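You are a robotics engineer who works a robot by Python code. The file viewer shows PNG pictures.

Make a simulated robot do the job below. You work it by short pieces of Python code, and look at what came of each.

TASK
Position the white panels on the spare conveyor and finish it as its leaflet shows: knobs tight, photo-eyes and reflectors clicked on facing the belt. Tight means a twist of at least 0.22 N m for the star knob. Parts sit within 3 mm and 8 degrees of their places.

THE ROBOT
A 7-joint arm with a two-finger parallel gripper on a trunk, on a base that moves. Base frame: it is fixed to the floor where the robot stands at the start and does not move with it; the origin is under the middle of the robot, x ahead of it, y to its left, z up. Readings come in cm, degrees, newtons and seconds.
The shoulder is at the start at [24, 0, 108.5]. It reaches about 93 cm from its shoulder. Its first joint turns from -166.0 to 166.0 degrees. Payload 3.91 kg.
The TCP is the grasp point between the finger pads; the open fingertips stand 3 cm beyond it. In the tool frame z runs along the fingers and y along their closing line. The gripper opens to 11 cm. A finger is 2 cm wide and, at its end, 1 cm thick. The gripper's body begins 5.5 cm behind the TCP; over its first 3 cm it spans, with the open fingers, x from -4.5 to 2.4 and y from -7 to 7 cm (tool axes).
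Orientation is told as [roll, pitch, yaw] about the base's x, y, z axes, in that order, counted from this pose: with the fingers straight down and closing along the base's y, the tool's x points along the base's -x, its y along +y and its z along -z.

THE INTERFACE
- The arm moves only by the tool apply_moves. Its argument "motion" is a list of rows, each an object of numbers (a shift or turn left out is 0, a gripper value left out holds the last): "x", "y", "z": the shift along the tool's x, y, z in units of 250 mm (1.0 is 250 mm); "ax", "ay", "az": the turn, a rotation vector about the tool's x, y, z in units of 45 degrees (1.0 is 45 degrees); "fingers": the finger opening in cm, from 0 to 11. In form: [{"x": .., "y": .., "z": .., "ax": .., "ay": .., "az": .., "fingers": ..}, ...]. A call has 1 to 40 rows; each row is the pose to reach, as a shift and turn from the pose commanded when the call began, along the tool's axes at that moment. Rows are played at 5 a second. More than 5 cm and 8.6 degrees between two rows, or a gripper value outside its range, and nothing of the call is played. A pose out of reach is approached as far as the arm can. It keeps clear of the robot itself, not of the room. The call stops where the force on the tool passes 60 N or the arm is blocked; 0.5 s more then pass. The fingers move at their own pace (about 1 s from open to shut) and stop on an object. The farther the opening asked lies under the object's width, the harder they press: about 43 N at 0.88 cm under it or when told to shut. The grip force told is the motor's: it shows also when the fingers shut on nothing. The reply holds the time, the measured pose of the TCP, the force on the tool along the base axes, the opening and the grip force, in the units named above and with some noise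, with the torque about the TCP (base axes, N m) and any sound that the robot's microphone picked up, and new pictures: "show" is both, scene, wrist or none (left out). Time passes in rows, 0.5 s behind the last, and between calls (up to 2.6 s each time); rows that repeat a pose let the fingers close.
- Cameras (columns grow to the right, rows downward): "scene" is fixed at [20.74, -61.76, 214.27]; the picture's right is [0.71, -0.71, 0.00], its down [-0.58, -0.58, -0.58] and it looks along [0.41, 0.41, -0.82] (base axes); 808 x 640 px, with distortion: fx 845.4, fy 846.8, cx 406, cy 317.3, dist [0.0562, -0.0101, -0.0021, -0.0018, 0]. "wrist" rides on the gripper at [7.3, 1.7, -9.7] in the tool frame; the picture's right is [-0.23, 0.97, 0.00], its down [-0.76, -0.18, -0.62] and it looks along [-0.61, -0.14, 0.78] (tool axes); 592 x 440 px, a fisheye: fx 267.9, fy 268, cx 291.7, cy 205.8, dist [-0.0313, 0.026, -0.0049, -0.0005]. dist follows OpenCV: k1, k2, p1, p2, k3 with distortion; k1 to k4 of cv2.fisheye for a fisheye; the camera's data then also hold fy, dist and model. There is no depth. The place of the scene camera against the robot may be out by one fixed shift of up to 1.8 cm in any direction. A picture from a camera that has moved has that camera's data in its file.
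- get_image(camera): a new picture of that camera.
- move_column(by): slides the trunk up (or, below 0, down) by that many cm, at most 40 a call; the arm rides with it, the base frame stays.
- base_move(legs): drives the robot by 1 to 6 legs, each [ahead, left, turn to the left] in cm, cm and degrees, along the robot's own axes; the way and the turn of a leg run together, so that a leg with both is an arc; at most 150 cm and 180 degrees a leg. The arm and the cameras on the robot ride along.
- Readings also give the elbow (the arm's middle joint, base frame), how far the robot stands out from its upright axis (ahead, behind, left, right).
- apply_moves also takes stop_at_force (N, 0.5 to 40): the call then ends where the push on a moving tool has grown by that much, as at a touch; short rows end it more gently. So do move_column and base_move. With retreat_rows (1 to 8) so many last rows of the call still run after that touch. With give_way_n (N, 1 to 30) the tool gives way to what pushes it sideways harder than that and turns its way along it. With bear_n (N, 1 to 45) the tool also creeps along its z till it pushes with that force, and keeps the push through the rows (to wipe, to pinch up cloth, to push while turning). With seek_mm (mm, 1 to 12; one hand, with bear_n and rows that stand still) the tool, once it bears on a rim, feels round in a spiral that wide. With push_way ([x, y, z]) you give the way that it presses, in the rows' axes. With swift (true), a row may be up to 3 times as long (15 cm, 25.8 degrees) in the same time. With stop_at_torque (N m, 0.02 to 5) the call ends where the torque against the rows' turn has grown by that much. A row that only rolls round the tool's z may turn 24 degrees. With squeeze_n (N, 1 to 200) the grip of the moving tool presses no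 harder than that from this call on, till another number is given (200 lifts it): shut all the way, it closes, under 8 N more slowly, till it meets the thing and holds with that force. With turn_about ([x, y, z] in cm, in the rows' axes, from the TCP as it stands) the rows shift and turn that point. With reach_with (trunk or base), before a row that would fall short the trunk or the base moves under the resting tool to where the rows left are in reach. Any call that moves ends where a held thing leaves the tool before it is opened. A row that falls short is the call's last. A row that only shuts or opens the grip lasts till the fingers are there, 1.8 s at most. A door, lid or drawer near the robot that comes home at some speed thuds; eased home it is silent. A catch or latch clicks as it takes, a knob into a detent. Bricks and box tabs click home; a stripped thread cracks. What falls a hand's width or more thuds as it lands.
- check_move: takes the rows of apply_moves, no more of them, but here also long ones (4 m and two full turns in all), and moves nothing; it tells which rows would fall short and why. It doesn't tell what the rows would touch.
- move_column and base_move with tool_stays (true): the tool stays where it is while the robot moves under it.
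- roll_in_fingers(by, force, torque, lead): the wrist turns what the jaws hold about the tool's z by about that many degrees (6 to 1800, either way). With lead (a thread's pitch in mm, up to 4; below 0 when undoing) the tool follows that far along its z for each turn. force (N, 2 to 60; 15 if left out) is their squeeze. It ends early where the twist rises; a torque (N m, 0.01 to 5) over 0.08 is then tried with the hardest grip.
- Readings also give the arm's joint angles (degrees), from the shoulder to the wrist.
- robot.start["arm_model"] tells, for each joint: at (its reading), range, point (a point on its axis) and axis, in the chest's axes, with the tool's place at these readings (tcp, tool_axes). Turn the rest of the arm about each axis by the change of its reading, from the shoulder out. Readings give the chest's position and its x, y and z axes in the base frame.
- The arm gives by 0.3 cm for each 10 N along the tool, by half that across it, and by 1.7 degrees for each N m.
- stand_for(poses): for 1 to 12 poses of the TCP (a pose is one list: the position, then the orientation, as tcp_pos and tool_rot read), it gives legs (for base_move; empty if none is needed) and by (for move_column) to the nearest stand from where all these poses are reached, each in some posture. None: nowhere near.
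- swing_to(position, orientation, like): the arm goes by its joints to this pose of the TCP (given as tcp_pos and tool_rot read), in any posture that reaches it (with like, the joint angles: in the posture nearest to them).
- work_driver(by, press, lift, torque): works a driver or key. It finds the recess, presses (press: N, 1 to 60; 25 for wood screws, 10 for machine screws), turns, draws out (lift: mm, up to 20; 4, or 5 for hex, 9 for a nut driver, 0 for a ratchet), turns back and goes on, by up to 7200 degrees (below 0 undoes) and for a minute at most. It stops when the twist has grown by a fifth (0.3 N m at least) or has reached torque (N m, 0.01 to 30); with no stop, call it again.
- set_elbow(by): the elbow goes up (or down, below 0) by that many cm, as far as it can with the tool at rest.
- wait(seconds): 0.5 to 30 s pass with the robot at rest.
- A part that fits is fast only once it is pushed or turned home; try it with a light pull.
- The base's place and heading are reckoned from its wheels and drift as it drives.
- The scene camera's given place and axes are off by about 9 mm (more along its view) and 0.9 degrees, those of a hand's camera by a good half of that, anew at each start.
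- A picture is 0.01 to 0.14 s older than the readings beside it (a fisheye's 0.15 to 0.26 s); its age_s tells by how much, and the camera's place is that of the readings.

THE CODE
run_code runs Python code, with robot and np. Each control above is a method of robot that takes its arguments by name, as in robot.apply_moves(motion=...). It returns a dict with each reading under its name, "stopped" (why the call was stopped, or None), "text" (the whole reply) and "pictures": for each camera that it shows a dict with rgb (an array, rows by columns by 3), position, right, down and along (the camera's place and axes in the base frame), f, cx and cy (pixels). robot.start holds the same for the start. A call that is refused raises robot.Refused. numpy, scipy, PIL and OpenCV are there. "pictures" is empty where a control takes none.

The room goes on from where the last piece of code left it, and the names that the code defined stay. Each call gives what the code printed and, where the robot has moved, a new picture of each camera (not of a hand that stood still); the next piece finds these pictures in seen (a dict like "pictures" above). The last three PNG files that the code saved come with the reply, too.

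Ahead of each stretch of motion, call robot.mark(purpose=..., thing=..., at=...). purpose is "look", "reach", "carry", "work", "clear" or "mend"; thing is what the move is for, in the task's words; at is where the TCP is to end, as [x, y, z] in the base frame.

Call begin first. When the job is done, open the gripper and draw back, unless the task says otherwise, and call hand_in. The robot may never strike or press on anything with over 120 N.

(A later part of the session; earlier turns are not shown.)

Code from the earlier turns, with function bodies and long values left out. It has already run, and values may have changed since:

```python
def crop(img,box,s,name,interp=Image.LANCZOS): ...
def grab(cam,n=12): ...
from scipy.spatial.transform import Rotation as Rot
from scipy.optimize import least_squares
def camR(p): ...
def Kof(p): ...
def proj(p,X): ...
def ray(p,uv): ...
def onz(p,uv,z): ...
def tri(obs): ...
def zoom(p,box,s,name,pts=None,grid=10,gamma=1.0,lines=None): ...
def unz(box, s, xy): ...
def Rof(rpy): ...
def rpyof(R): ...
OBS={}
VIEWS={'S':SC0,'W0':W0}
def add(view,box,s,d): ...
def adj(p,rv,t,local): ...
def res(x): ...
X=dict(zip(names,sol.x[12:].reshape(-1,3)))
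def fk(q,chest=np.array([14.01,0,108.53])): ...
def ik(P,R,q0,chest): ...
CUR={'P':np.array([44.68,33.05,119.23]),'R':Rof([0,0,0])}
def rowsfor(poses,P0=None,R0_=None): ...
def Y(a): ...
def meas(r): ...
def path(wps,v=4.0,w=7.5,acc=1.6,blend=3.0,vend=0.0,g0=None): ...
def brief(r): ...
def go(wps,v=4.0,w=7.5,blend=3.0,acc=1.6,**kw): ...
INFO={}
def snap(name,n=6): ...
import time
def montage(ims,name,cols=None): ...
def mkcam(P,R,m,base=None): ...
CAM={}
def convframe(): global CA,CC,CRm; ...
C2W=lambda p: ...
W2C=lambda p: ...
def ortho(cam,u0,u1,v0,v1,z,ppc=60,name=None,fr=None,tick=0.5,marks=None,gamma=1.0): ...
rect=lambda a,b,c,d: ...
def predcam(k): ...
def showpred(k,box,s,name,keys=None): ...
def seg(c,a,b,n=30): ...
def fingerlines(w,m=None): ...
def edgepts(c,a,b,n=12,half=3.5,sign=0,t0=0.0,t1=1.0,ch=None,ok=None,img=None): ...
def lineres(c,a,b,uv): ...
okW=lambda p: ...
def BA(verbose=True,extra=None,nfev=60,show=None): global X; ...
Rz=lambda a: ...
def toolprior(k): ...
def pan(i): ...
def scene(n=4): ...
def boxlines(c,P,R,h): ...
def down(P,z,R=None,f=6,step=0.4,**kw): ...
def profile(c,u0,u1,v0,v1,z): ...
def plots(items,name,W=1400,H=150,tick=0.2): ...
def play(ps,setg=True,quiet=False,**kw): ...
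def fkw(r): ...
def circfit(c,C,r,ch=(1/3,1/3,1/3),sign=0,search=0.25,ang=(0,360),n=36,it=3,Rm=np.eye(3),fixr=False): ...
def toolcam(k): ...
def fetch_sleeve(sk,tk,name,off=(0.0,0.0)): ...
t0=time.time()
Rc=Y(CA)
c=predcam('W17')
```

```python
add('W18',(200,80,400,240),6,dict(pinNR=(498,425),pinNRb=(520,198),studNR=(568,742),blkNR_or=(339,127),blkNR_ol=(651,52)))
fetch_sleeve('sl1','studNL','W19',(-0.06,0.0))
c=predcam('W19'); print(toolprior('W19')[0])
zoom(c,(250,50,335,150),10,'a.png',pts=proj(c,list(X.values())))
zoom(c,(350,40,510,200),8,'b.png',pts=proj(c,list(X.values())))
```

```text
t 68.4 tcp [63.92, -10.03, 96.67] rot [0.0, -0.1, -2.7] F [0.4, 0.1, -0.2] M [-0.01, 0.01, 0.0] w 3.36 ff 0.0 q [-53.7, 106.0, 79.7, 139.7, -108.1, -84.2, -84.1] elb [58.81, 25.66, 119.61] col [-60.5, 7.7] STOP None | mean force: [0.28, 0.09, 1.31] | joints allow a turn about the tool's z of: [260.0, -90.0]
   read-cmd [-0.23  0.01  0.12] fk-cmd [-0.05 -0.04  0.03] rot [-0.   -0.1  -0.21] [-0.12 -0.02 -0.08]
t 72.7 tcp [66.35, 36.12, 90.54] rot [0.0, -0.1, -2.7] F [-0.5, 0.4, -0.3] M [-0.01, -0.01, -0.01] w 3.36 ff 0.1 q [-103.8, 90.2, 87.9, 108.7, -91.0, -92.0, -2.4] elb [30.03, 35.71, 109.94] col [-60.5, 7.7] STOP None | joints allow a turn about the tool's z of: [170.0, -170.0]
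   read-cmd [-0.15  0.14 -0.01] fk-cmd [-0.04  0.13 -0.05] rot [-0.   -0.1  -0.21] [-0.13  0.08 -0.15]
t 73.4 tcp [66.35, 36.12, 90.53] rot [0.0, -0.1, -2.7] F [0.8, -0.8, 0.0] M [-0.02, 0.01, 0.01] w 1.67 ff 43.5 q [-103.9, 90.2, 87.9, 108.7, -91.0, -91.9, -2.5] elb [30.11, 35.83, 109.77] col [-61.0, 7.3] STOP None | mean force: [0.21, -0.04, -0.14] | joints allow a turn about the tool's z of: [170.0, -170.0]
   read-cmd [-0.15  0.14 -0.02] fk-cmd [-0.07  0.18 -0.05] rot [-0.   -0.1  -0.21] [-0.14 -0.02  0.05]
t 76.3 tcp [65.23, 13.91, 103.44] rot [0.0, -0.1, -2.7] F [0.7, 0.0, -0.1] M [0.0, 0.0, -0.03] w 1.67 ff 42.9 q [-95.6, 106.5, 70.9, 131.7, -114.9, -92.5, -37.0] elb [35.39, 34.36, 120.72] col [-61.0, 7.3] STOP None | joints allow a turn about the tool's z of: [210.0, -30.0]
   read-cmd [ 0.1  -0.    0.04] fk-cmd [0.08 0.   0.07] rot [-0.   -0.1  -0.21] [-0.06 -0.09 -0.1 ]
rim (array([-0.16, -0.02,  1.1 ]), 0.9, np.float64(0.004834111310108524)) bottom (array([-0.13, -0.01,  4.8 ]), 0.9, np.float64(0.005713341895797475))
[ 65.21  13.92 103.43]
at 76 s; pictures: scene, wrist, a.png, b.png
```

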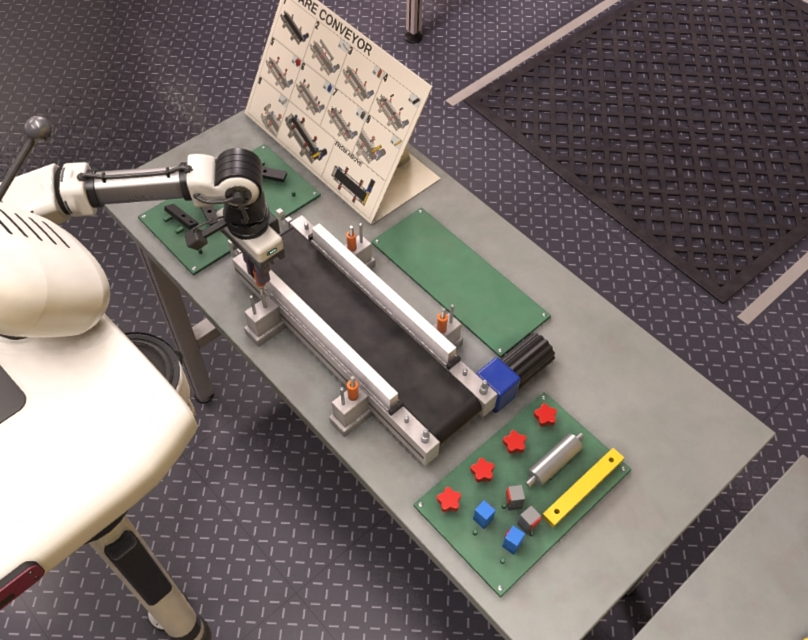

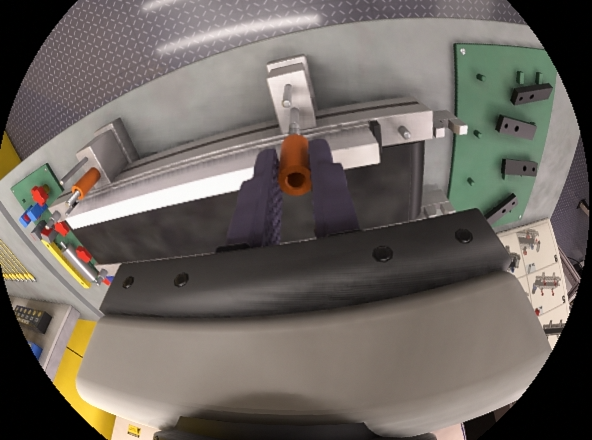

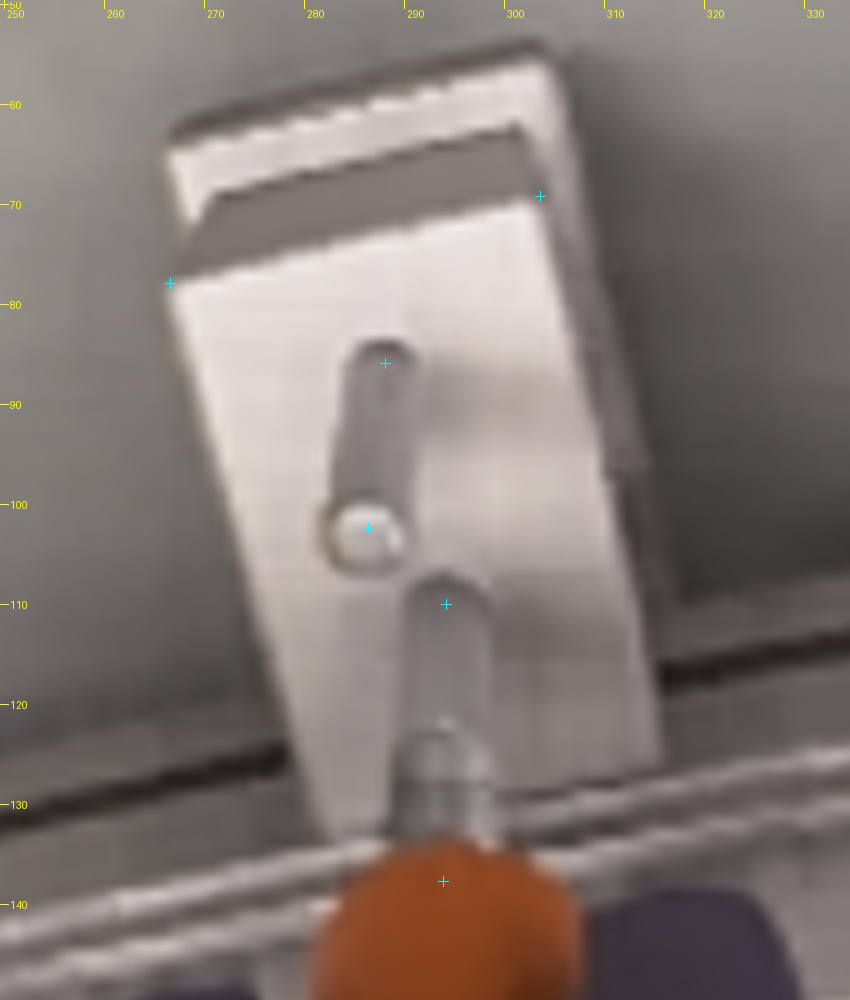

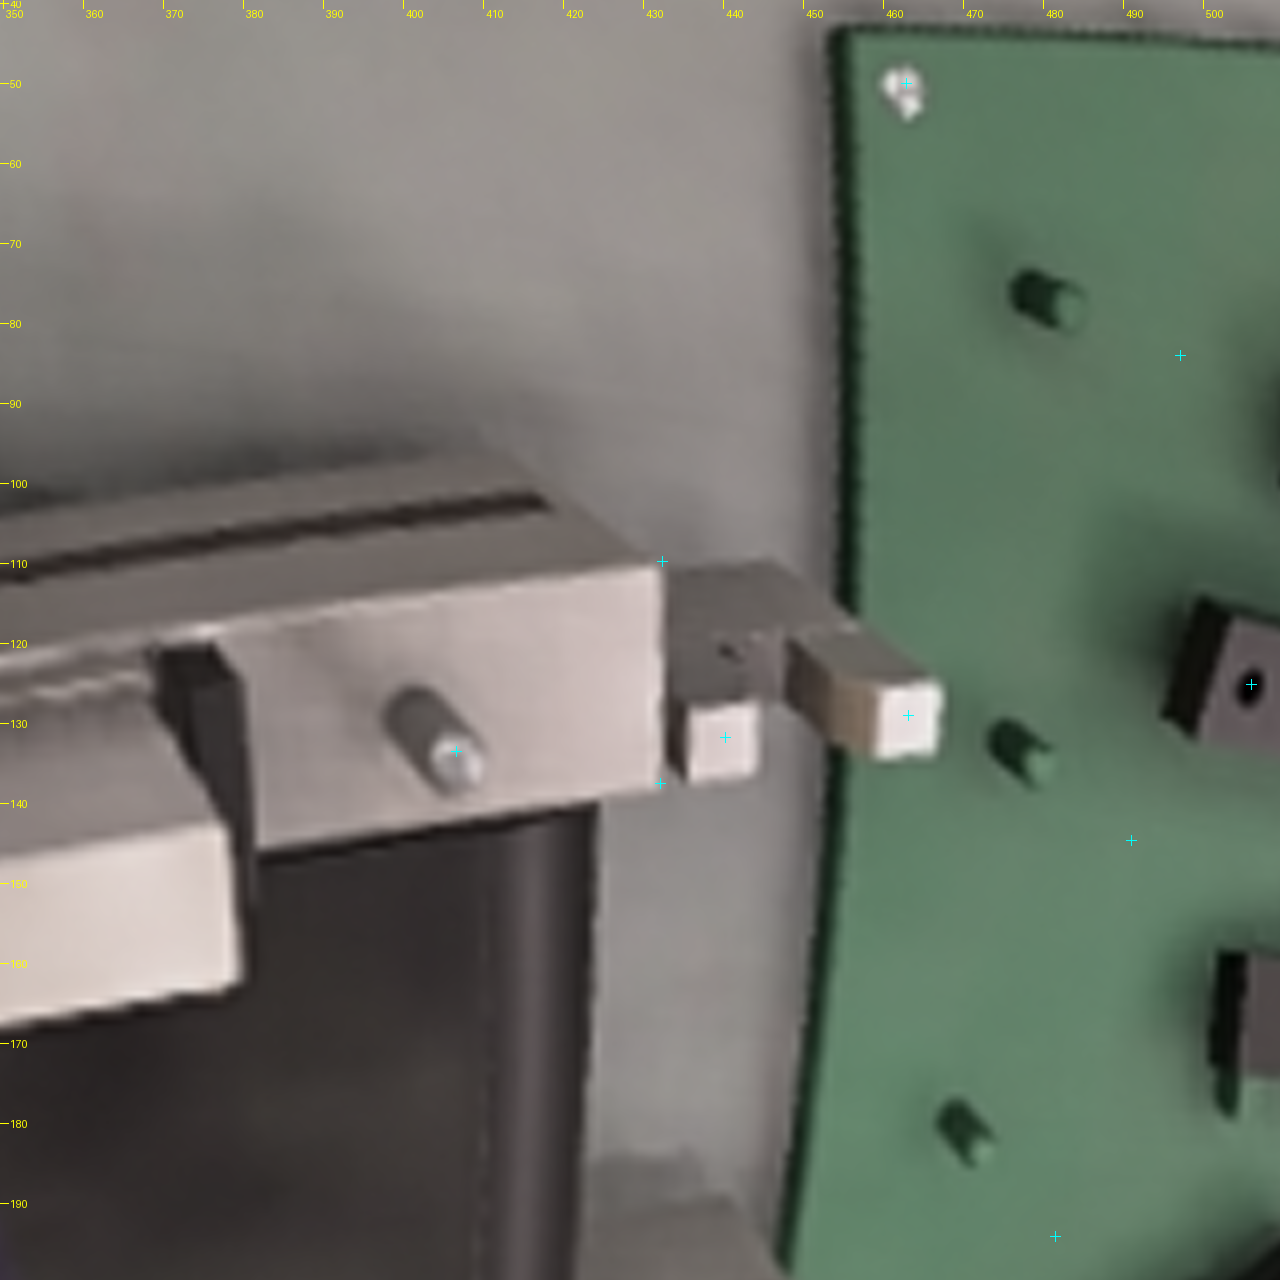

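```python
add('W19',(250,50,335,150),10,dict(pinNL=(365,540),pinNLb=(381,376),studNLb=(445,617),blkNL_or=(168,289),blkNL_ol=(537,199)))
add('W19',(350,40,510,200),8,dict(mL1=(903,92),railNLo=(661,566),railNLi=(659,789),forkNi=(722,741),forkNo=(909,719),pegNL=(457,764),c2s=(1249,688)))
r=down(CUR['P'][:2]+[-0.13,-0.04],96.55,f=10,step=0.5)
snap('W20'); INFO['W20']['nocmd']=True; zoom(VIEWS['W20'],(200,80,400,240),5,'a.png')
zoom(VIEWS['W19'],(470,65,560,230),8,'b.png',gamma=0.6)
```

```text
t 79.4 tcp [64.99, 13.92, 96.72] rot [0.0, -0.1, -2.7] F [0.0, -1.0, 3.1] M [-0.01, 0.01, -0.01] w 1.67 ff 42.8 q [-95.2, 102.6, 80.5, 135.7, -105.5, -87.4, -38.7] elb [35.55, 35.33, 117.91] col [-61.0, 7.3] STOP None | joints allow a turn about the tool's z of: [210.0, -70.0]
   read-cmd [-0.01  0.05  0.17] fk-cmd [0.11 0.06 0.2 ] rot [-0.   -0.1  -0.21] [-0.04 -0.1  -0.14]
at 79 s; pictures: scene, wrist, a.png, b.png
```

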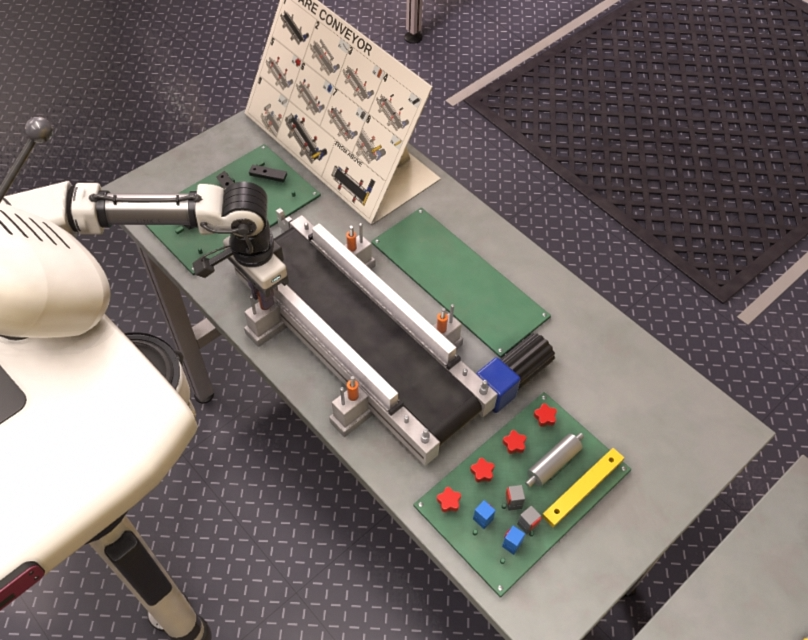

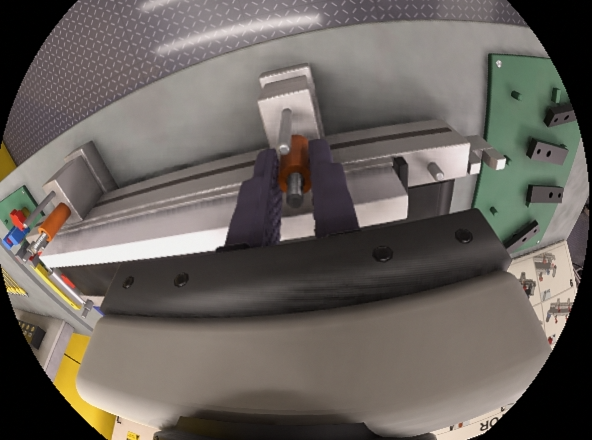

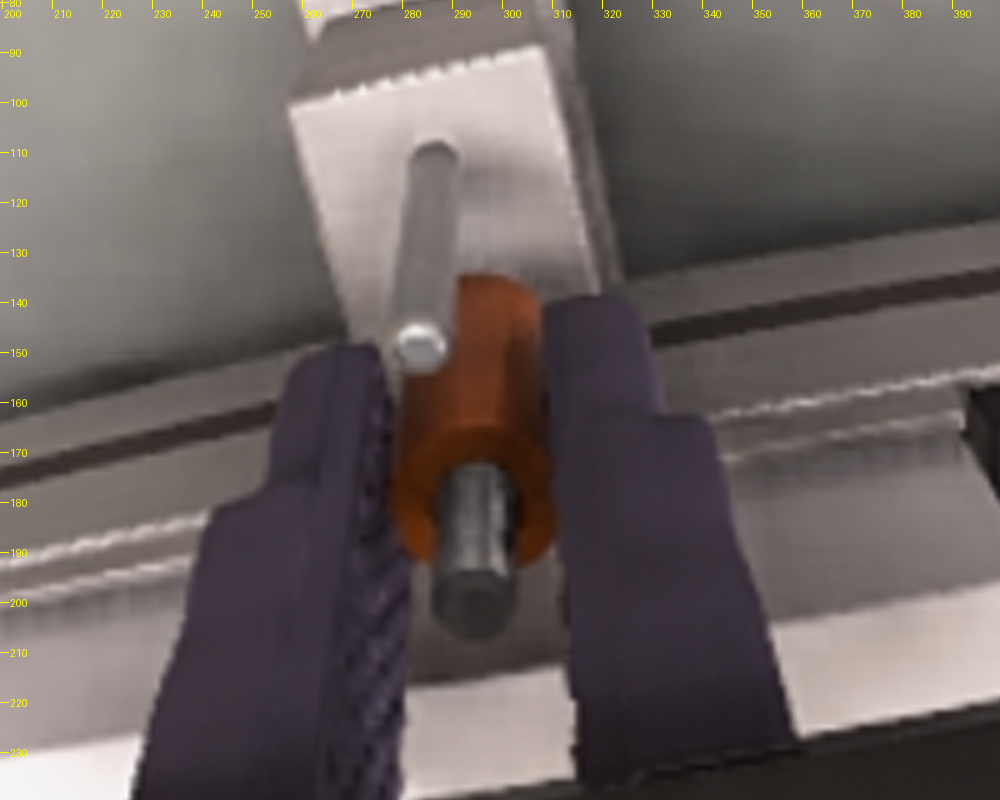

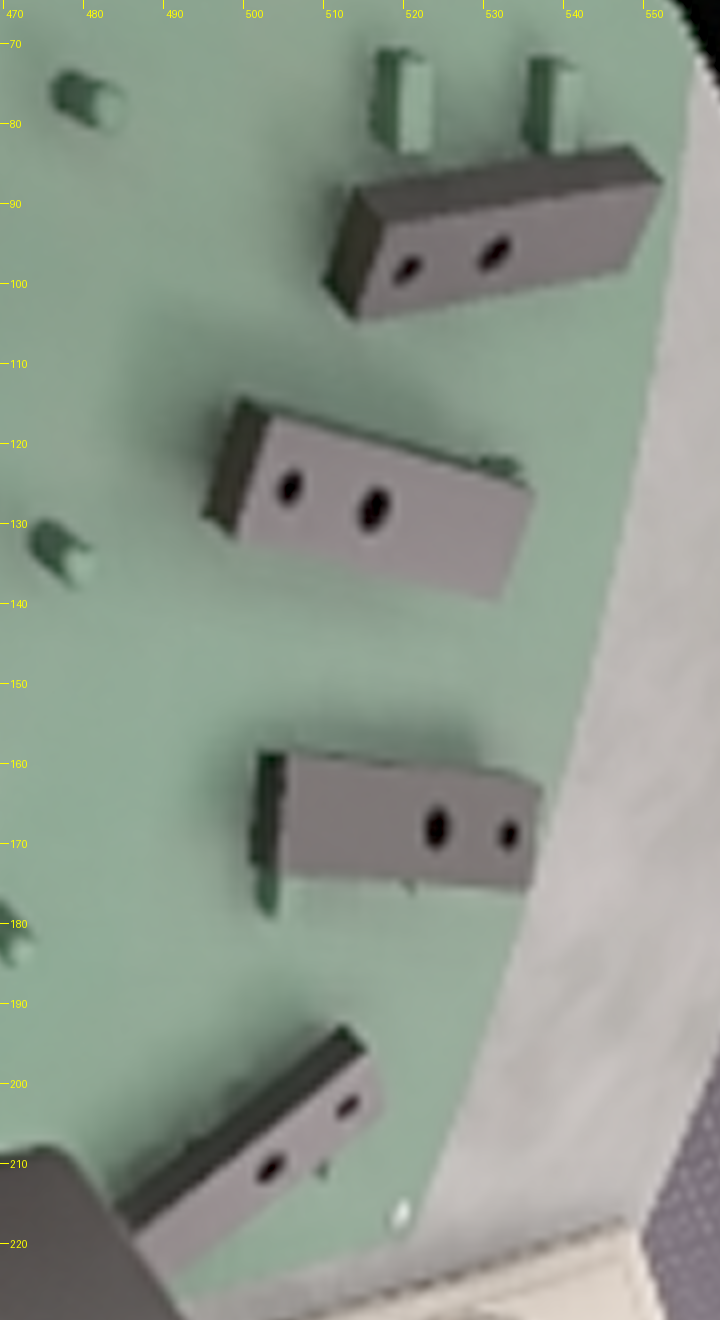

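```python
add('W20',(200,80,400,240),5,dict(pinNL=(422,348),pinNLb=(433,165),studNL=(474,610),blkNL_or=(287,106),blkNL_ol=(543,45)))
b19=(470,65,560,230)
add('W19',b19,8,dict(c1s=(408,269),c1b=(494,253),c2s=(290,487),c2b=(374,509),c3b=(436,829),c3s=(509,835),c4s=(348,1106),c4b=(270,1168),mL3=(401,1214)))
BA(show=('c','stud','pin','peg','post','fork','mL'))
zoom(CAM['S'],(155,155,295,240),10,'a.png',gamma=0.5)
zoom(VIEWS['W20'],(515,85,592,250),8,'b.png',gamma=0.6)
zoom(VIEWS['W1'],(340,110,405,235),10,'c.png',gamma=0.5)
```

```text
cost 124.20827297583106 scene [-0.75  0.79 -0.76  0.68  0.96 -0.05] mount [ 0.13 -0.55 -0.2  -0.36 -0.14 -0.4 ] sd [0.07 0.06 0.05 0.03 0.02 0.09] finger [0.97 3.02 0.07] fres 1.3905116104426642
W0 [-0.11 -0.31  0.08  0.23  0.04 -0.05] tool-cmd [ 0.24  0.02 -0.05] [-0.11 -0.31  0.08]
W1 [-0.01 -0.    0.04 -0.02 -0.01  0.07] tool-cmd [ 0.03 -0.02  0.09] [-0.01 -0.01  0.04]
W10 [-0.   -0.    0.01 -0.08  0.01 -0.11] tool-cmd [-0.06  0.09 -0.05] [ 0.1  -0.18 -0.03]
W12 [-0.04  0.02  0.04 -0.03  0.01  0.03] tool-cmd [-0.04  0.06  0.06] [-0.12  0.13 -0.03]
W14 [ 0.    0.01 -0.    0.09 -0.11  0.08] tool-cmd [ 0.1  -0.04  0.23] [-0.08  0.07  0.04]
W15 [ 0.01 -0.01 -0.04 -0.01  0.   -0.03] tool-cmd [ 0.04  0.02 -0.07] [-0.07  0.02 -0.04]
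W16 [-0.    0.01 -0.01 -0.05 -0.05 -0.04] tool-cmd [-0.03 -0.02  0.18] [-0.13 -0.08 -0.02]
W17 [ 0.08 -0.01 -0.1   0.02  0.01 -0.01] tool-cmd [-0.01 -0.01  0.05] [ 0.01  0.05 -0.12]
W18 [-0.   -0.02 -0.02  0.03  0.07 -0.01] tool-cmd [-0.09 -0.01  0.1 ] [-0.06 -0.04 -0.2 ]
W19 [ 0.03  0.05 -0.   -0.07  0.02 -0.03] tool-cmd [0.02 0.02 0.  ] [-0.01 -0.02 -0.18]
W2 [-0.07  0.02  0.    0.    0.04 -0.03] tool-cmd [ 0.01  0.17 -0.07] [ 0.1  -0.12 -0.07]
W20 [ 0.01  0.02  0.02  0.04 -0.03  0.08] tool-cmd [ 0.07 -0.    0.25] [-0.02 -0.07 -0.17]
W3 [-0.01  0.02  0.06  0.05  0.04 -0.03] tool-cmd [0.17 0.02 0.03] [0.05 0.27 0.12]
W4 [ 0.02 -0.02 -0.04  0.01  0.02  0.04] tool-cmd [-0.    0.05 -0.01] [-0.32 -0.03 -0.06]
  big W1 pegNL [0.04 1.05]
  big W4 blkFL_or [-1.92  0.03]
conv [74.54  1.47  0.  ] -2.4849194690466962
c1b [69.27 44.66 87.05] | c1s [69.43 42.46 87.05] | c2b [73.42 41.75 87.52] | c2s [72.82 39.67 87.49] | c3b [80.55 45.34 87.3 ] | c3s [81.   47.5  87.46] | c4b [88.2  42.78 87.46] | c4s [87.04 44.65 87.46] | forkFi [81.26 26.61 91.6 ] | forkFo [81.36 29.37 91.62] | forkNi [70.07 27.1  91.6 ] | forkNo [70.19 29.87 91.63] | mL1 [63.36 33.89 85.64] | mL2 [64.11 51.1  85.64] | mL3 [93.27 49.86 85.65] | mL4 [92.51 32.64 85.65] | pegFL [82.04 22.37 93.16] | pegFR [ 80.2  -19.89  93.15] | pegNL [68.86 22.94 93.16] | pegNR [ 67.01 -19.33  93.15] | pinFL [87.24 12.92 96.8 ] | pinFLb [87.23 12.91 91.85] | pinFR [ 86.2  -11.02  96.8 ] | pinFRb [ 86.19 -11.02  91.85] | pinNL [62.9  13.98 96.79] | pinNLb [62.91 13.96 91.86] | pinNR [61.85 -9.96 96.8 ] | pinNRb [61.85 -9.96 91.86] | postF [ 80.04 -24.29  94.94] | postN [ 66.83 -23.78  94.94] | studFL [85.03 13.01 97.66] | studFLb [85.03 13.02 91.86] | studFR [ 84.   -10.95  97.66] | studFRb [ 84.01 -10.96  91.86] | studNL [65.06 13.86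 97.67] | studNLb [65.08 13.87 91.85] | studNR [ 64.02 -10.07  97.66] | studNRb [ 64.02 -10.07  91.86]
at 79 s; pictures: a.png, b.png, c.png
```

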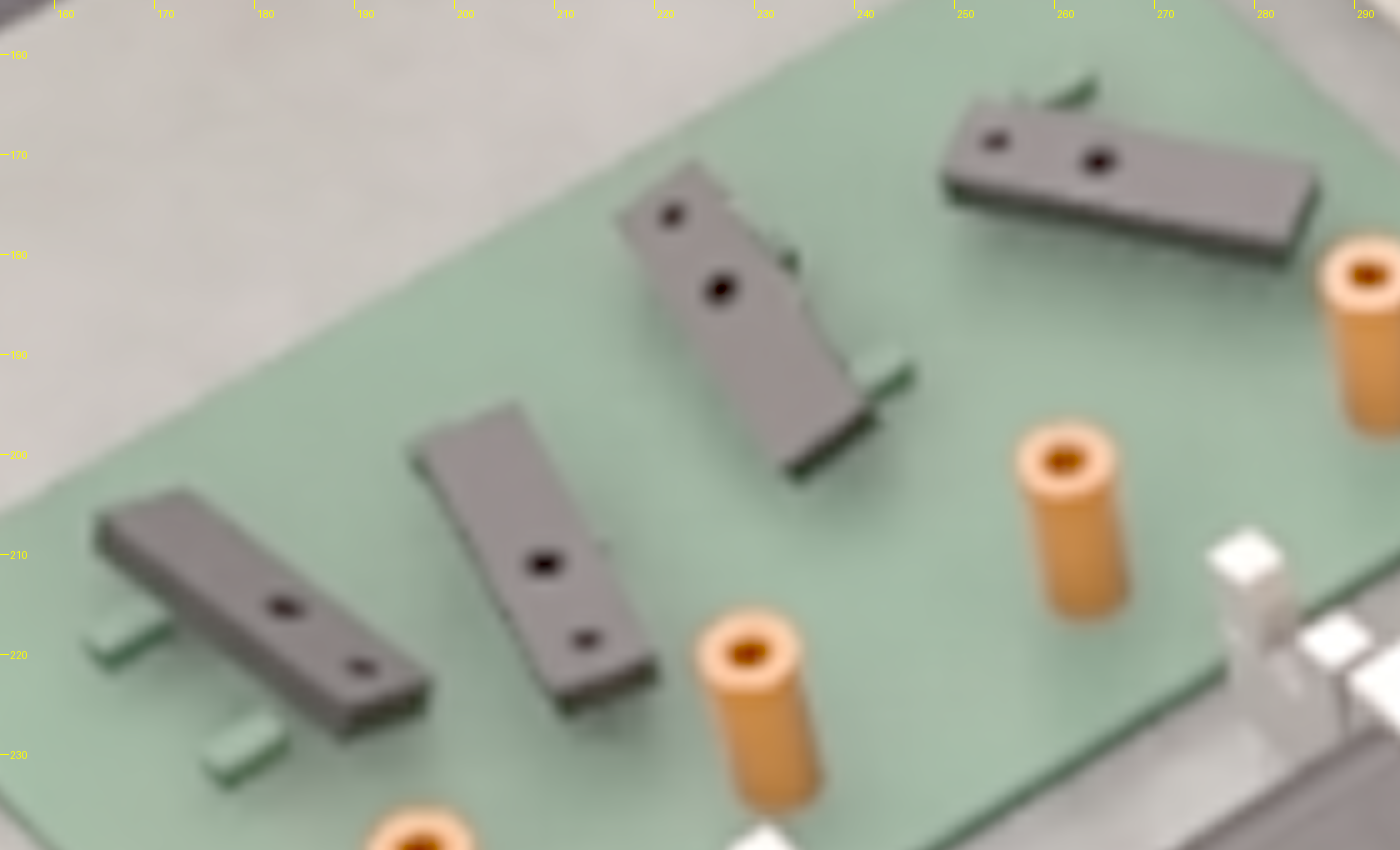

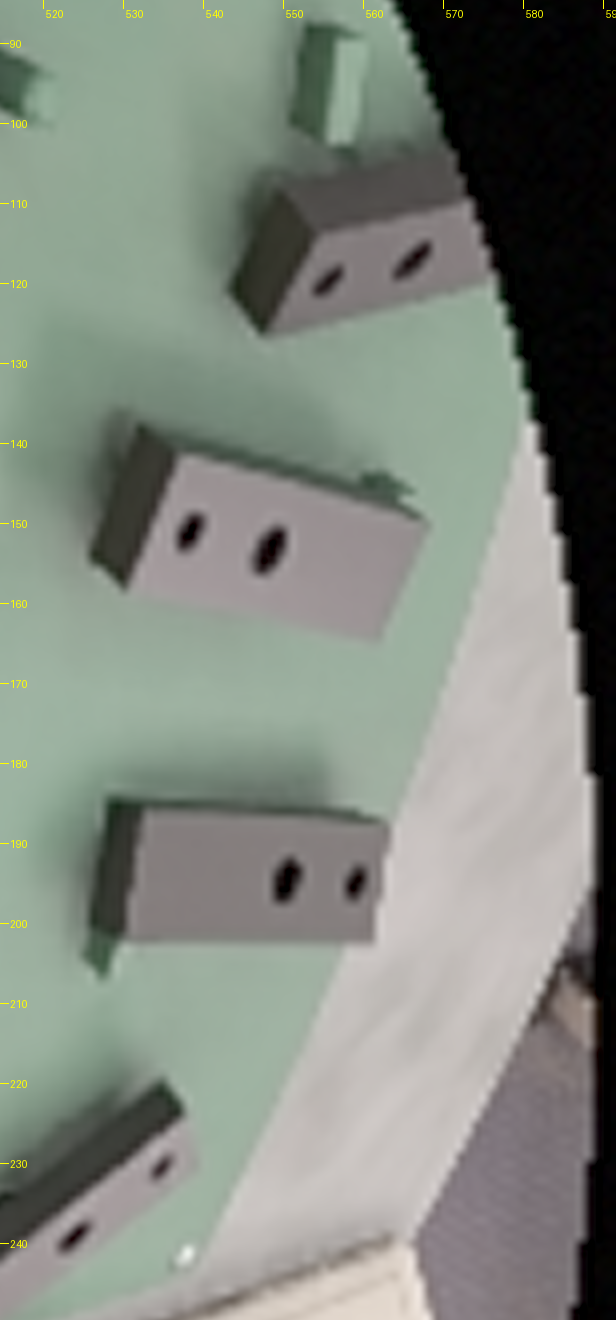

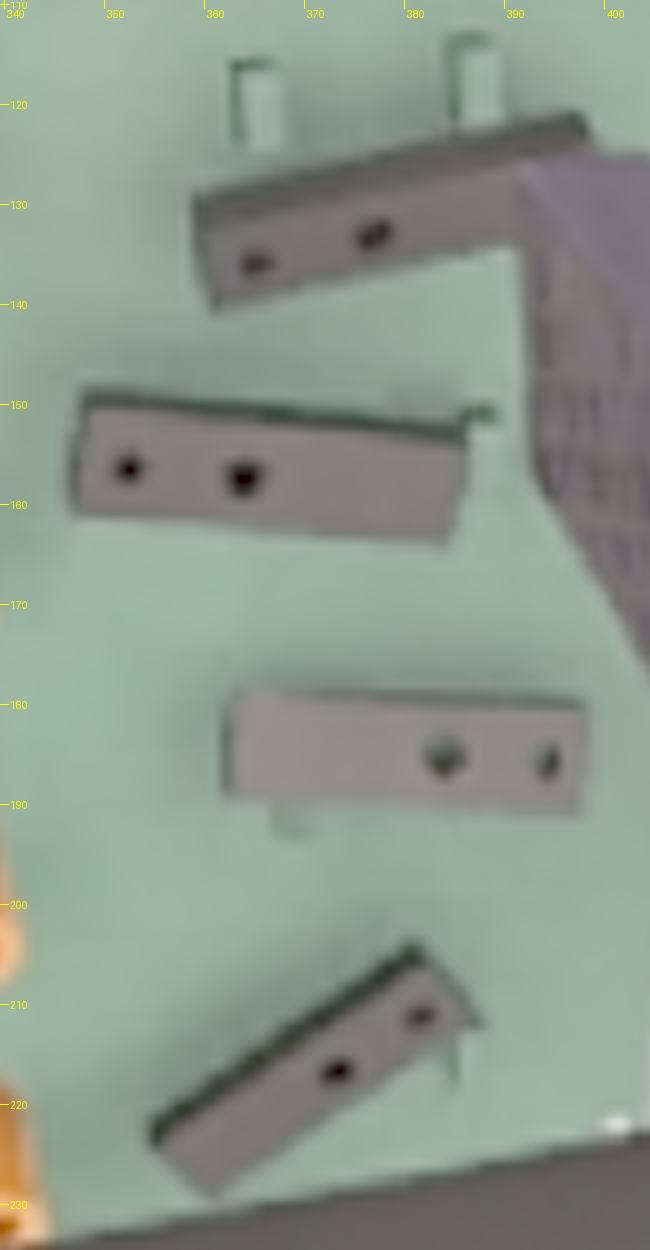

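```python
CO={i:[] for i in(1,2,3,4)}
def cadd(i,v,box,s,d):
    for k,p in d.items(): CO[i].append((v,k,unz(box,s,p)))
bS=(155,155,295,240); b20=(515,85,592,250); b2=(360,0,530,160)
cadd(1,'S',bS,10,{'N+t':(97,515),'N-t':(186,487),'T-t':(433,682),'T+t':(343,708),'T+b':(342,743),'T-b':(427,716),'N+b':(96,548)})
cadd(2,'S',bS,10,{'N+t':(408,446),'N-t':(517,400),'T-t':(657,655),'T+t':(560,693),'T+b':(565,721),'T-b':(660,684)})
cadd(3,'S',bS,10,{'T-t':(614,216),'T+t':(694,158),'N+t':(873,400),'N-t':(786,462),'N-b':(796,487),'N+b':(880,425)})
cadd(4,'S',bS,10,{'T-t':(942,170),'T+t':(978,97),'N+t':(1322,172),'N-t':(1287,242),'N-b':(1287,268),'T-b':(946,201)})
cadd(1,'W19',b19,8,{'T+t':(385,222),'T-t':(356,323),'N+t':(663,181),'N-t':(625,268),'T+b':(357,187),'N+b':(630,145),'T-b':(321,284)})
cadd(2,'W19',b19,8,{'T+t':(275,412),'T-t':(238,541),'N+t':(535,490),'N-t':(499,601),'T+b':(242,395),'T-b':(203,515)})
cadd(3,'W19',b19,8,{'N-t':(288,752),'N+t':(279,875),'T-t':(543,787),'T+t':(529,891)})
cadd(1,'W20',b20,8,{'T+t':(317,232),'T-t':(266,338),'T+b':(280,182),'T-b':(228,292)})
cadd(2,'W20',b20,8,{'T+t':(179,452),'T-t':(126,592),'N+t':(431,521),'N-t':(381,642),'T+b':(139,423),'T-b':(88,556)})
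cadd(3,'W20',b20,8,{'N-t':(143,809),'N+t':(125,942),'T-t':(390,824),'T+t':(374,943),'N-b':(109,797),'N+b':(90,928)})
cadd(4,'W10',(240,0,480,180),5,{'N-t':(520,612),'N+t':(618,713),'T+t':(976,407),'T-t':(892,292),'T-b':(869,283),'N-b':(512,596)})
cadd(2,'W2',b2,7,{'T+t':(336,60),'T-t':(374,166),'N-t':(686,83),'T+b':(316,66),'T-b':(356,168)})
cadd(3,'W2',b2,7,{'N-t':(600,308),'N+t':(641,406),'T+t':(919,301),'T-t':(873,210),'N-b':(584,316),'N+b':(630,411)})
cadd(4,'W2',b2,7,{'N-t':(740,793),'N+t':(802,831),'T-t':(868,510),'T+t':(932,555),'T-b':(847,499),'N-b':(718,779)})
for i in CO:
    for (v,k),uv in OBS.items():
        if k==f'c{i}b': CO[i].append((v,'B',uv))
        if k==f'c{i}s': CO[i].append((v,'S',uv))
def cpt(k,D):
    if k=='B': return np.zeros(3)
    if k=='S': return np.array([-D[4],0,0])
    return np.array([D[1] if k[0]=='N' else -D[0],D[2]/2*(1 if k[1]=='+' else -1),0 if k[2]=='t' else -D[3]])
cR=lambda e:Rot.from_euler('xyz',e,degrees=True).as_matrix()
def resc(x):
    D=x[:5]; r=[]
    for i in CO:
        p=x[5+6*(i-1):5+6*i]; R=cR(p[3:])
        for v,k,uv in CO[i]: r.append((proj(CAM[v],p[:3]+R@cpt(k,D))[0]-uv)/0.4)
    return np.concatenate(r)
x0=[3.3,4.2,2.2,1.0,2.2]
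for i in CO:
    d=X[f'c{i}b']-X[f'c{i}s']; x0+=list(X[f'c{i}b'])+[0,0,np.degrees(np.arctan2(d[1],d[0]))]
s=least_squares(resc,x0,loss='soft_l1'); CD=s.x[:5]; CP={i:s.x[5+6*(i-1):5+6*i] for i in CO}; print('dims',CD,s.cost,len(s.fun))
sd=np.sqrt(np.diag(np.linalg.inv(s.jac.T@s.jac)))
for i in CO:
    R=cR(CP[i][3:]); print(i,CP[i],'sd',sd[5+6*(i-1):5+6*i],{k:(CP[i][:3]+R@cpt(k,CD))[2].round(2) for k in('T+b','T-b','N+b','N-b')})
# ribs
print(onz(CAM['W19'],unz(b19,8,[(403,48),(432,50),(433,155),(400,155),(560,58),(586,60),(580,152),(555,152)]),86.4))
print(tri([(CAM['W19'],unz(b19,8,(403,50))),(CAM['S'],unz(bS,10,(228,772))),(CAM['W1'],unz((340,110,405,235),10,(245,75))),(CAM['W20'],unz(b20,8,(338,30)))]))
```

```text
dims [3.09 4.27 2.16 0.92 2.2 ] 43.63735193748348 236
1 [69.28 44.68 86.98 22.2  -0.1  93.87] sd [0.03 0.05 0.05 0.96 0.46 0.33] {'T+b': np.float64(86.53), 'T-b': np.float64(85.71), 'N+b': np.float64(86.54), 'N-b': np.float64(85.72)}
2 [73.45 41.79 87.44 -0.93 -0.19 73.78] sd [0.02 0.03 0.04 1.07 0.43 0.27] {'T+b': np.float64(86.48), 'T-b': np.float64(86.52), 'N+b': np.float64(86.51), 'N-b': np.float64(86.54)}
3 [  80.57   45.34   87.27   21.8     4.28 -101.73] sd [0.03 0.04 0.05 1.37 0.47 0.34] {'T+b': np.float64(87.05), 'T-b': np.float64(86.25), 'N+b': np.float64(86.5), 'N-b': np.float64(85.7)}
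4 [ 88.19  42.77  87.46   2.28   0.21 -58.33] sd [0.02 0.02 0.05 1.67 0.86 0.48] {'T+b': np.float64(86.59), 'T-b': np.float64(86.5), 'N+b': np.float64(86.56), 'N-b': np.float64(86.47)}
[[65.91 42.71 86.4 ]
 [65.95 43.42 86.4 ]
 [67.73 43.56 86.4 ]
 [67.7  42.73 86.4 ]
 [66.12 46.8  86.4 ]
 [66.15 47.54 86.4 ]
 [67.79 47.54 86.4 ]
 [67.78 46.83 86.4 ]]
(array([66.12, 42.76, 86.3 ]), [array([-0.3,  1.1]), array([-0.9,  0.1]), array([-0.3, -0.4]), array([0.1, 0.7])])
at 79 s; pictures: none, as the robot has not moved
```

```python
def clamp_grip(i,h=0.0,depth=0.82):
    p=CP[i]; R=cR(p[3:]); a,n=R[:,0],R[:,2]
    y=a if i in(1,2) else -a; z=-n; Rt=np.c_[np.cross(y,z),y,z]
    return p[:3]+a*(CD[1]-CD[0])/2+n*(3-depth+h),Rt
for i in CP: print(i,clamp_grip(i)[0],rpyof(clamp_grip(i)[1]))
P=CUR['P'].copy(); H,Rg=clamp_grip(1,5); G,_=clamp_grip(1)
wps=[([P[0],P[1],102.8],Rc,3.6),([H[0],H[1]-8,101],Rof([0,14,2]),8.6),(H,Rg,8.6)]
print(robot.check_move(motion=rowsfor(wps+[(G,Rg)]))['text'])
robot.mark(purpose='clear',thing='orange sleeve',at=[P[0],P[1],102.8])
play([(P,Rc,3.4)])
robot.mark(purpose='reach',thing='black clamp',at=G.round(1).tolist())
r=go(wps,blend=3.5); snap('W21')
def clamplines(c,p,D=None,R=None):
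    D=CD if D is None else D; R=cR(p[3:]) if R is None else R
    L=boxlines(c,p[:3]+R@[(D[1]-D[0])/2,0,-D[3]/2],R,[(D[0]+D[1])/2,D[2]/2,D[3]/2])
    t=np.linspace(0,2*np.pi,30)
    for a,rr in((0,0.45),(-D[4],0.35)): L.append(proj(c,p[:3]+np.c_[a+rr*np.cos(t),rr*np.sin(t),0*t]@R.T))
    return L
c=predcam('W21')
zoom(c,(200,60,420,250),6,'a.png',lines=sum([clamplines(c,CP[i]) for i in CP],[]),gamma=0.6)
```

```text
1 [70.06 45.32 89.  ] [ 0.11 22.2   3.91]
2 [73.58 42.36 89.62] [  0.19  -0.93 -16.22]
3 [79.63 44.77 89.25] [  4.61 -21.74 -13.44]
4 [88.43 42.21 89.63] [ 0.21 -2.28 31.66]
every row is in reach
t 80.2 tcp [64.93, 13.89, 96.62] rot [0.1, -0.1, -2.7] F [0.4, 0.7, -0.6] M [-0.01, -0.02, 0.03] w 3.37 ff 0.0 q [-95.2, 102.5, 80.7, 135.8, -105.3, -87.4, -38.8] elb [35.58, 35.23, 117.89] col [-61.0, 7.3] STOP None | mean force: [-0.09, 0.04, 2.55] | joints allow a turn about the tool's z of: [210.0, -70.0]
   read-cmd [-0.07  0.02  0.07] fk-cmd [0.06 0.06 0.04] rot [ 0.1  -0.1  -0.21] [ 0.   -0.03 -0.11]
t 83.6 tcp [71.86, 45.41, 93.73] rot [0.2, 22.3, 4.0] F [-0.4, 0.1, -0.2] M [0.04, 0.01, 0.0] w 8.57 ff 0.1 q [-79.0, 101.1, 101.6, 67.2, -100.8, -105.8, 10.0] elb [45.64, 34.0, 115.28] col [-61.0, 7.3] STOP None | joints allow a turn about the tool's z of: [160.0, -190.0]
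   read-cmd [-0.09 -0.03  0.1 ] fk-cmd [ 0.02 -0.03  0.13] rot [0.08 0.11 0.05] [0.09 0.1  0.04]
at 84 s; pictures: scene, wrist, a.png
```

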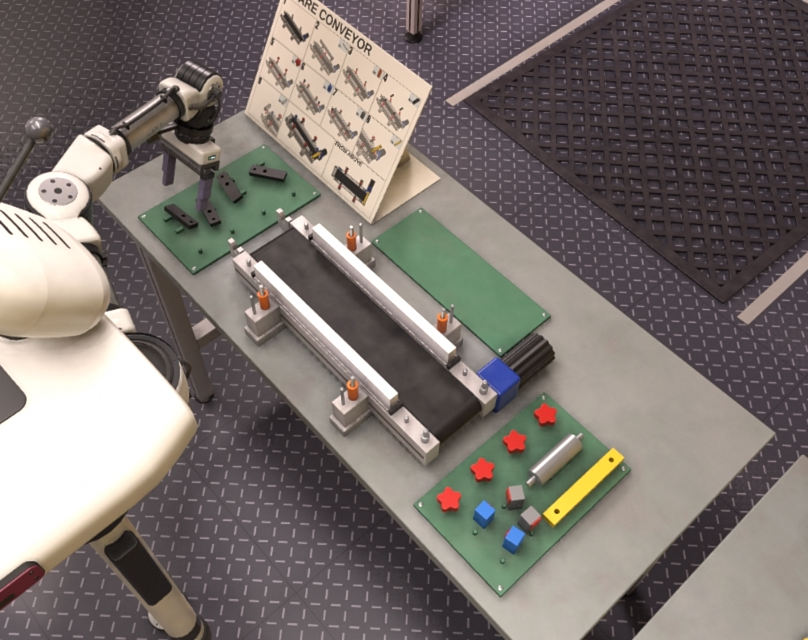

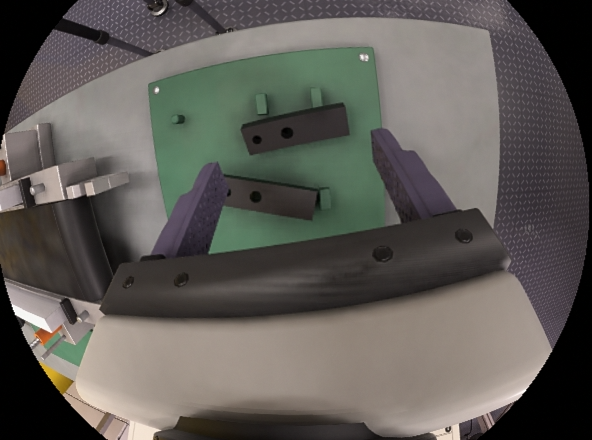

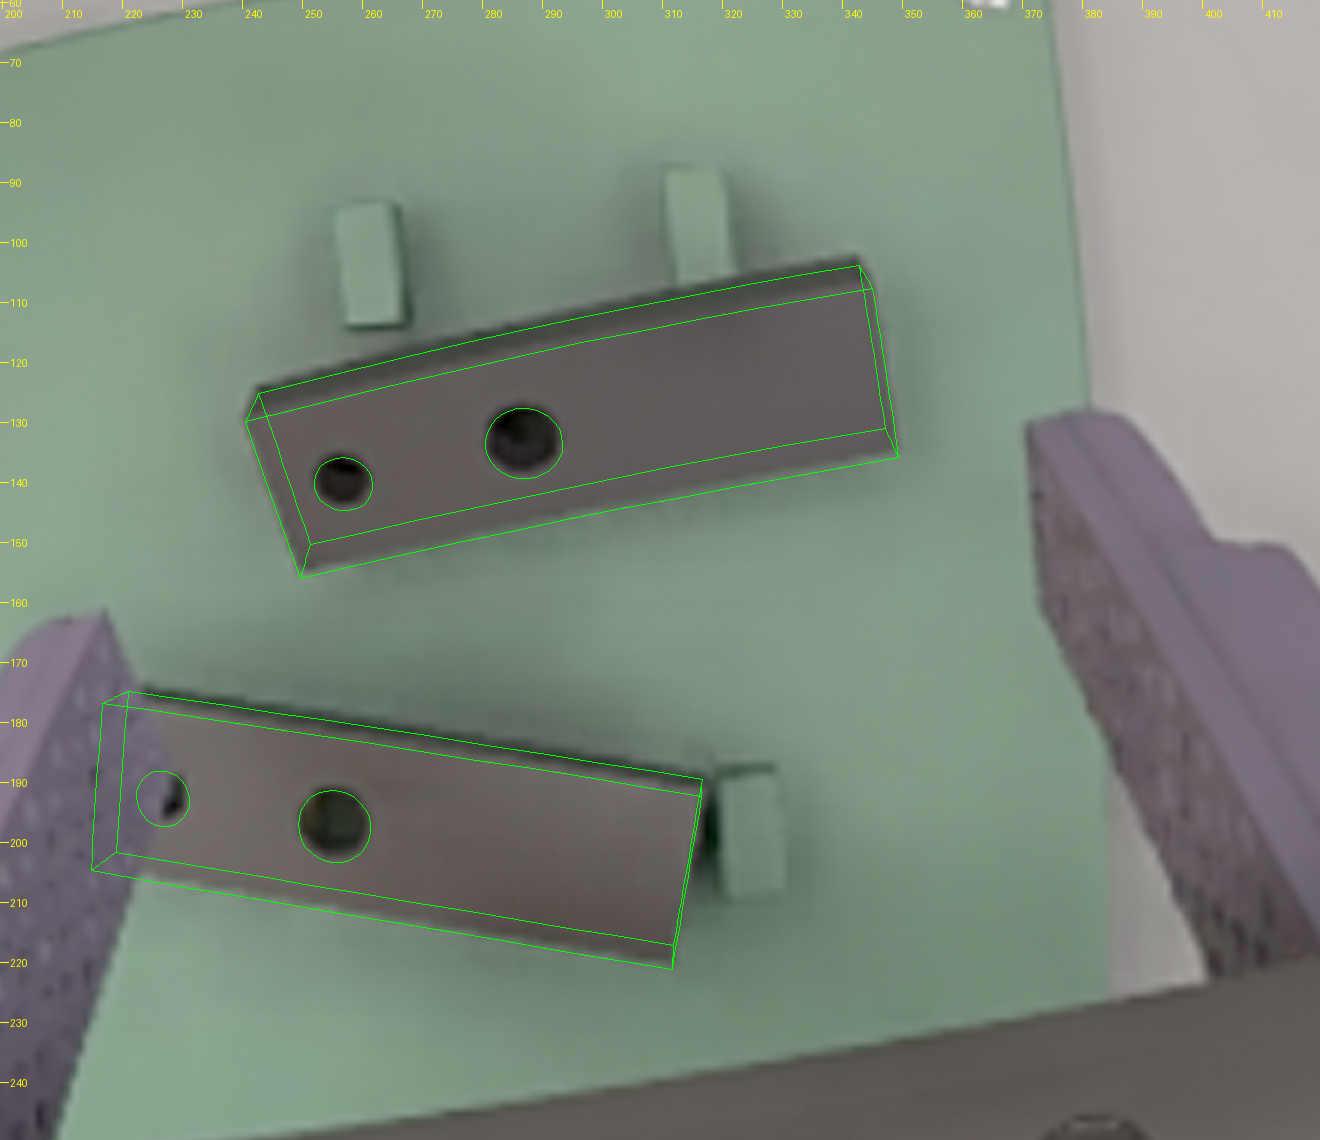

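```python
G=G+Rg@[0.06,0,0]
r=go([(G,Rg,8.3)],v=2.0)
r=play([(G,Rg,6.0)]); snap('W22')
Rp=Y(CA-90)
def clamp_target(tk,z):
    s=1 if tk[4]=='N' else -1
    return np.r_[(X[tk]+CRm@[s*(CD[1]-CD[0])/2,0,0])[:2],z]
T=clamp_target('studNL',101.9)
robot.mark(purpose='carry',thing='black clamp',at=[round(T[0],1),round(T[1],1),98.7])
r=go([(G+[0.5,0,5],Rg),([G[0]-0.5,G[1]-4,101],Rof([0,12,-12])),([T[0],T[1]+2,103.5],Y(CA-87)),(T,Rp)],blend=4); snap('W23')
ct=toolcam('W23')
def inhand0(sign):   # sign=+1: nose toward tool +y
    a=np.array([0,sign,0.]); n=np.array([0,0,-1.]); R=np.c_[a,np.cross(n,a),n]
    return np.array([0,-sign*(CD[1]-CD[0])/2,2.18]),R
p0,Rh=inhand0(1)
c=predcam('W23')
zoom(ct,(200,70,400,230),7,'a.png',lines=clamplines(ct,p0,R=Rh),pts=proj(c,list(X.values())),gamma=0.7)
zoom(toolcam('W22'),(200,70,400,230),7,'b.png',lines=clamplines(ct,p0,R=Rh),gamma=0.6)
```

```text
t 84.8 tcp [69.81, 45.31, 88.94] rot [0.3, 22.3, 4.0] F [0.3, 0.5, -0.1] M [-0.04, 0.03, -0.03] w 8.37 ff 0.0 q [-82.4, 97.5, 102.7, 72.1, -97.8, -102.4, 8.1] elb [43.74, 35.09, 113.35] col [-61.0, 7.3] STOP None | joints allow a turn about the tool's z of: [160.0, -180.0]
   read-cmd [-0.2  -0.01 -0.08] fk-cmd [-0.01  0.01  0.05] rot [0.17 0.11 0.01] [0.17 0.08 0.02]
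t 85.8 tcp [69.81, 45.31, 88.94] rot [0.4, 22.3, 4.0] F [0.2, -0.7, -0.4] M [0.03, -0.02, -0.01] w 7.39 ff 42.6 q [-82.4, 97.5, 102.7, 72.1, -97.7, -102.4, 8.1] elb [43.59, 34.91, 113.85] col [-61.0, 7.3] STOP None | mean force: [0.2, -0.07, 0.06] | joints allow a turn about the tool's z of: [160.0, -180.0]
   read-cmd [-0.2  -0.01 -0.08] fk-cmd [-0.01  0.04  0.05] rot [ 0.27  0.12 -0.03] [ 0.27  0.1  -0.  ]
t 89.8 tcp [65.59, 13.82, 101.82] rot [0.0, 0.0, -92.4] F [-0.6, -0.2, -1.5] M [0.03, -0.02, 0.02] w 7.39 ff 42.7 q [-93.2, 101.0, 71.5, 132.3, -110.5, -95.9, 50.3] elb [36.83, 35.19, 117.41] col [-61.0, 7.3] STOP None | joints allow a turn about the tool's z of: [120.0, -70.0]
   read-cmd [-0.06 -0.02 -0.08] fk-cmd [-0.05 -0.01 -0.01] rot [0.   0.   0.08] [ 0.13 -0.07  0.11]
at 90 s; pictures: scene, wrist, a.png, b.png
```

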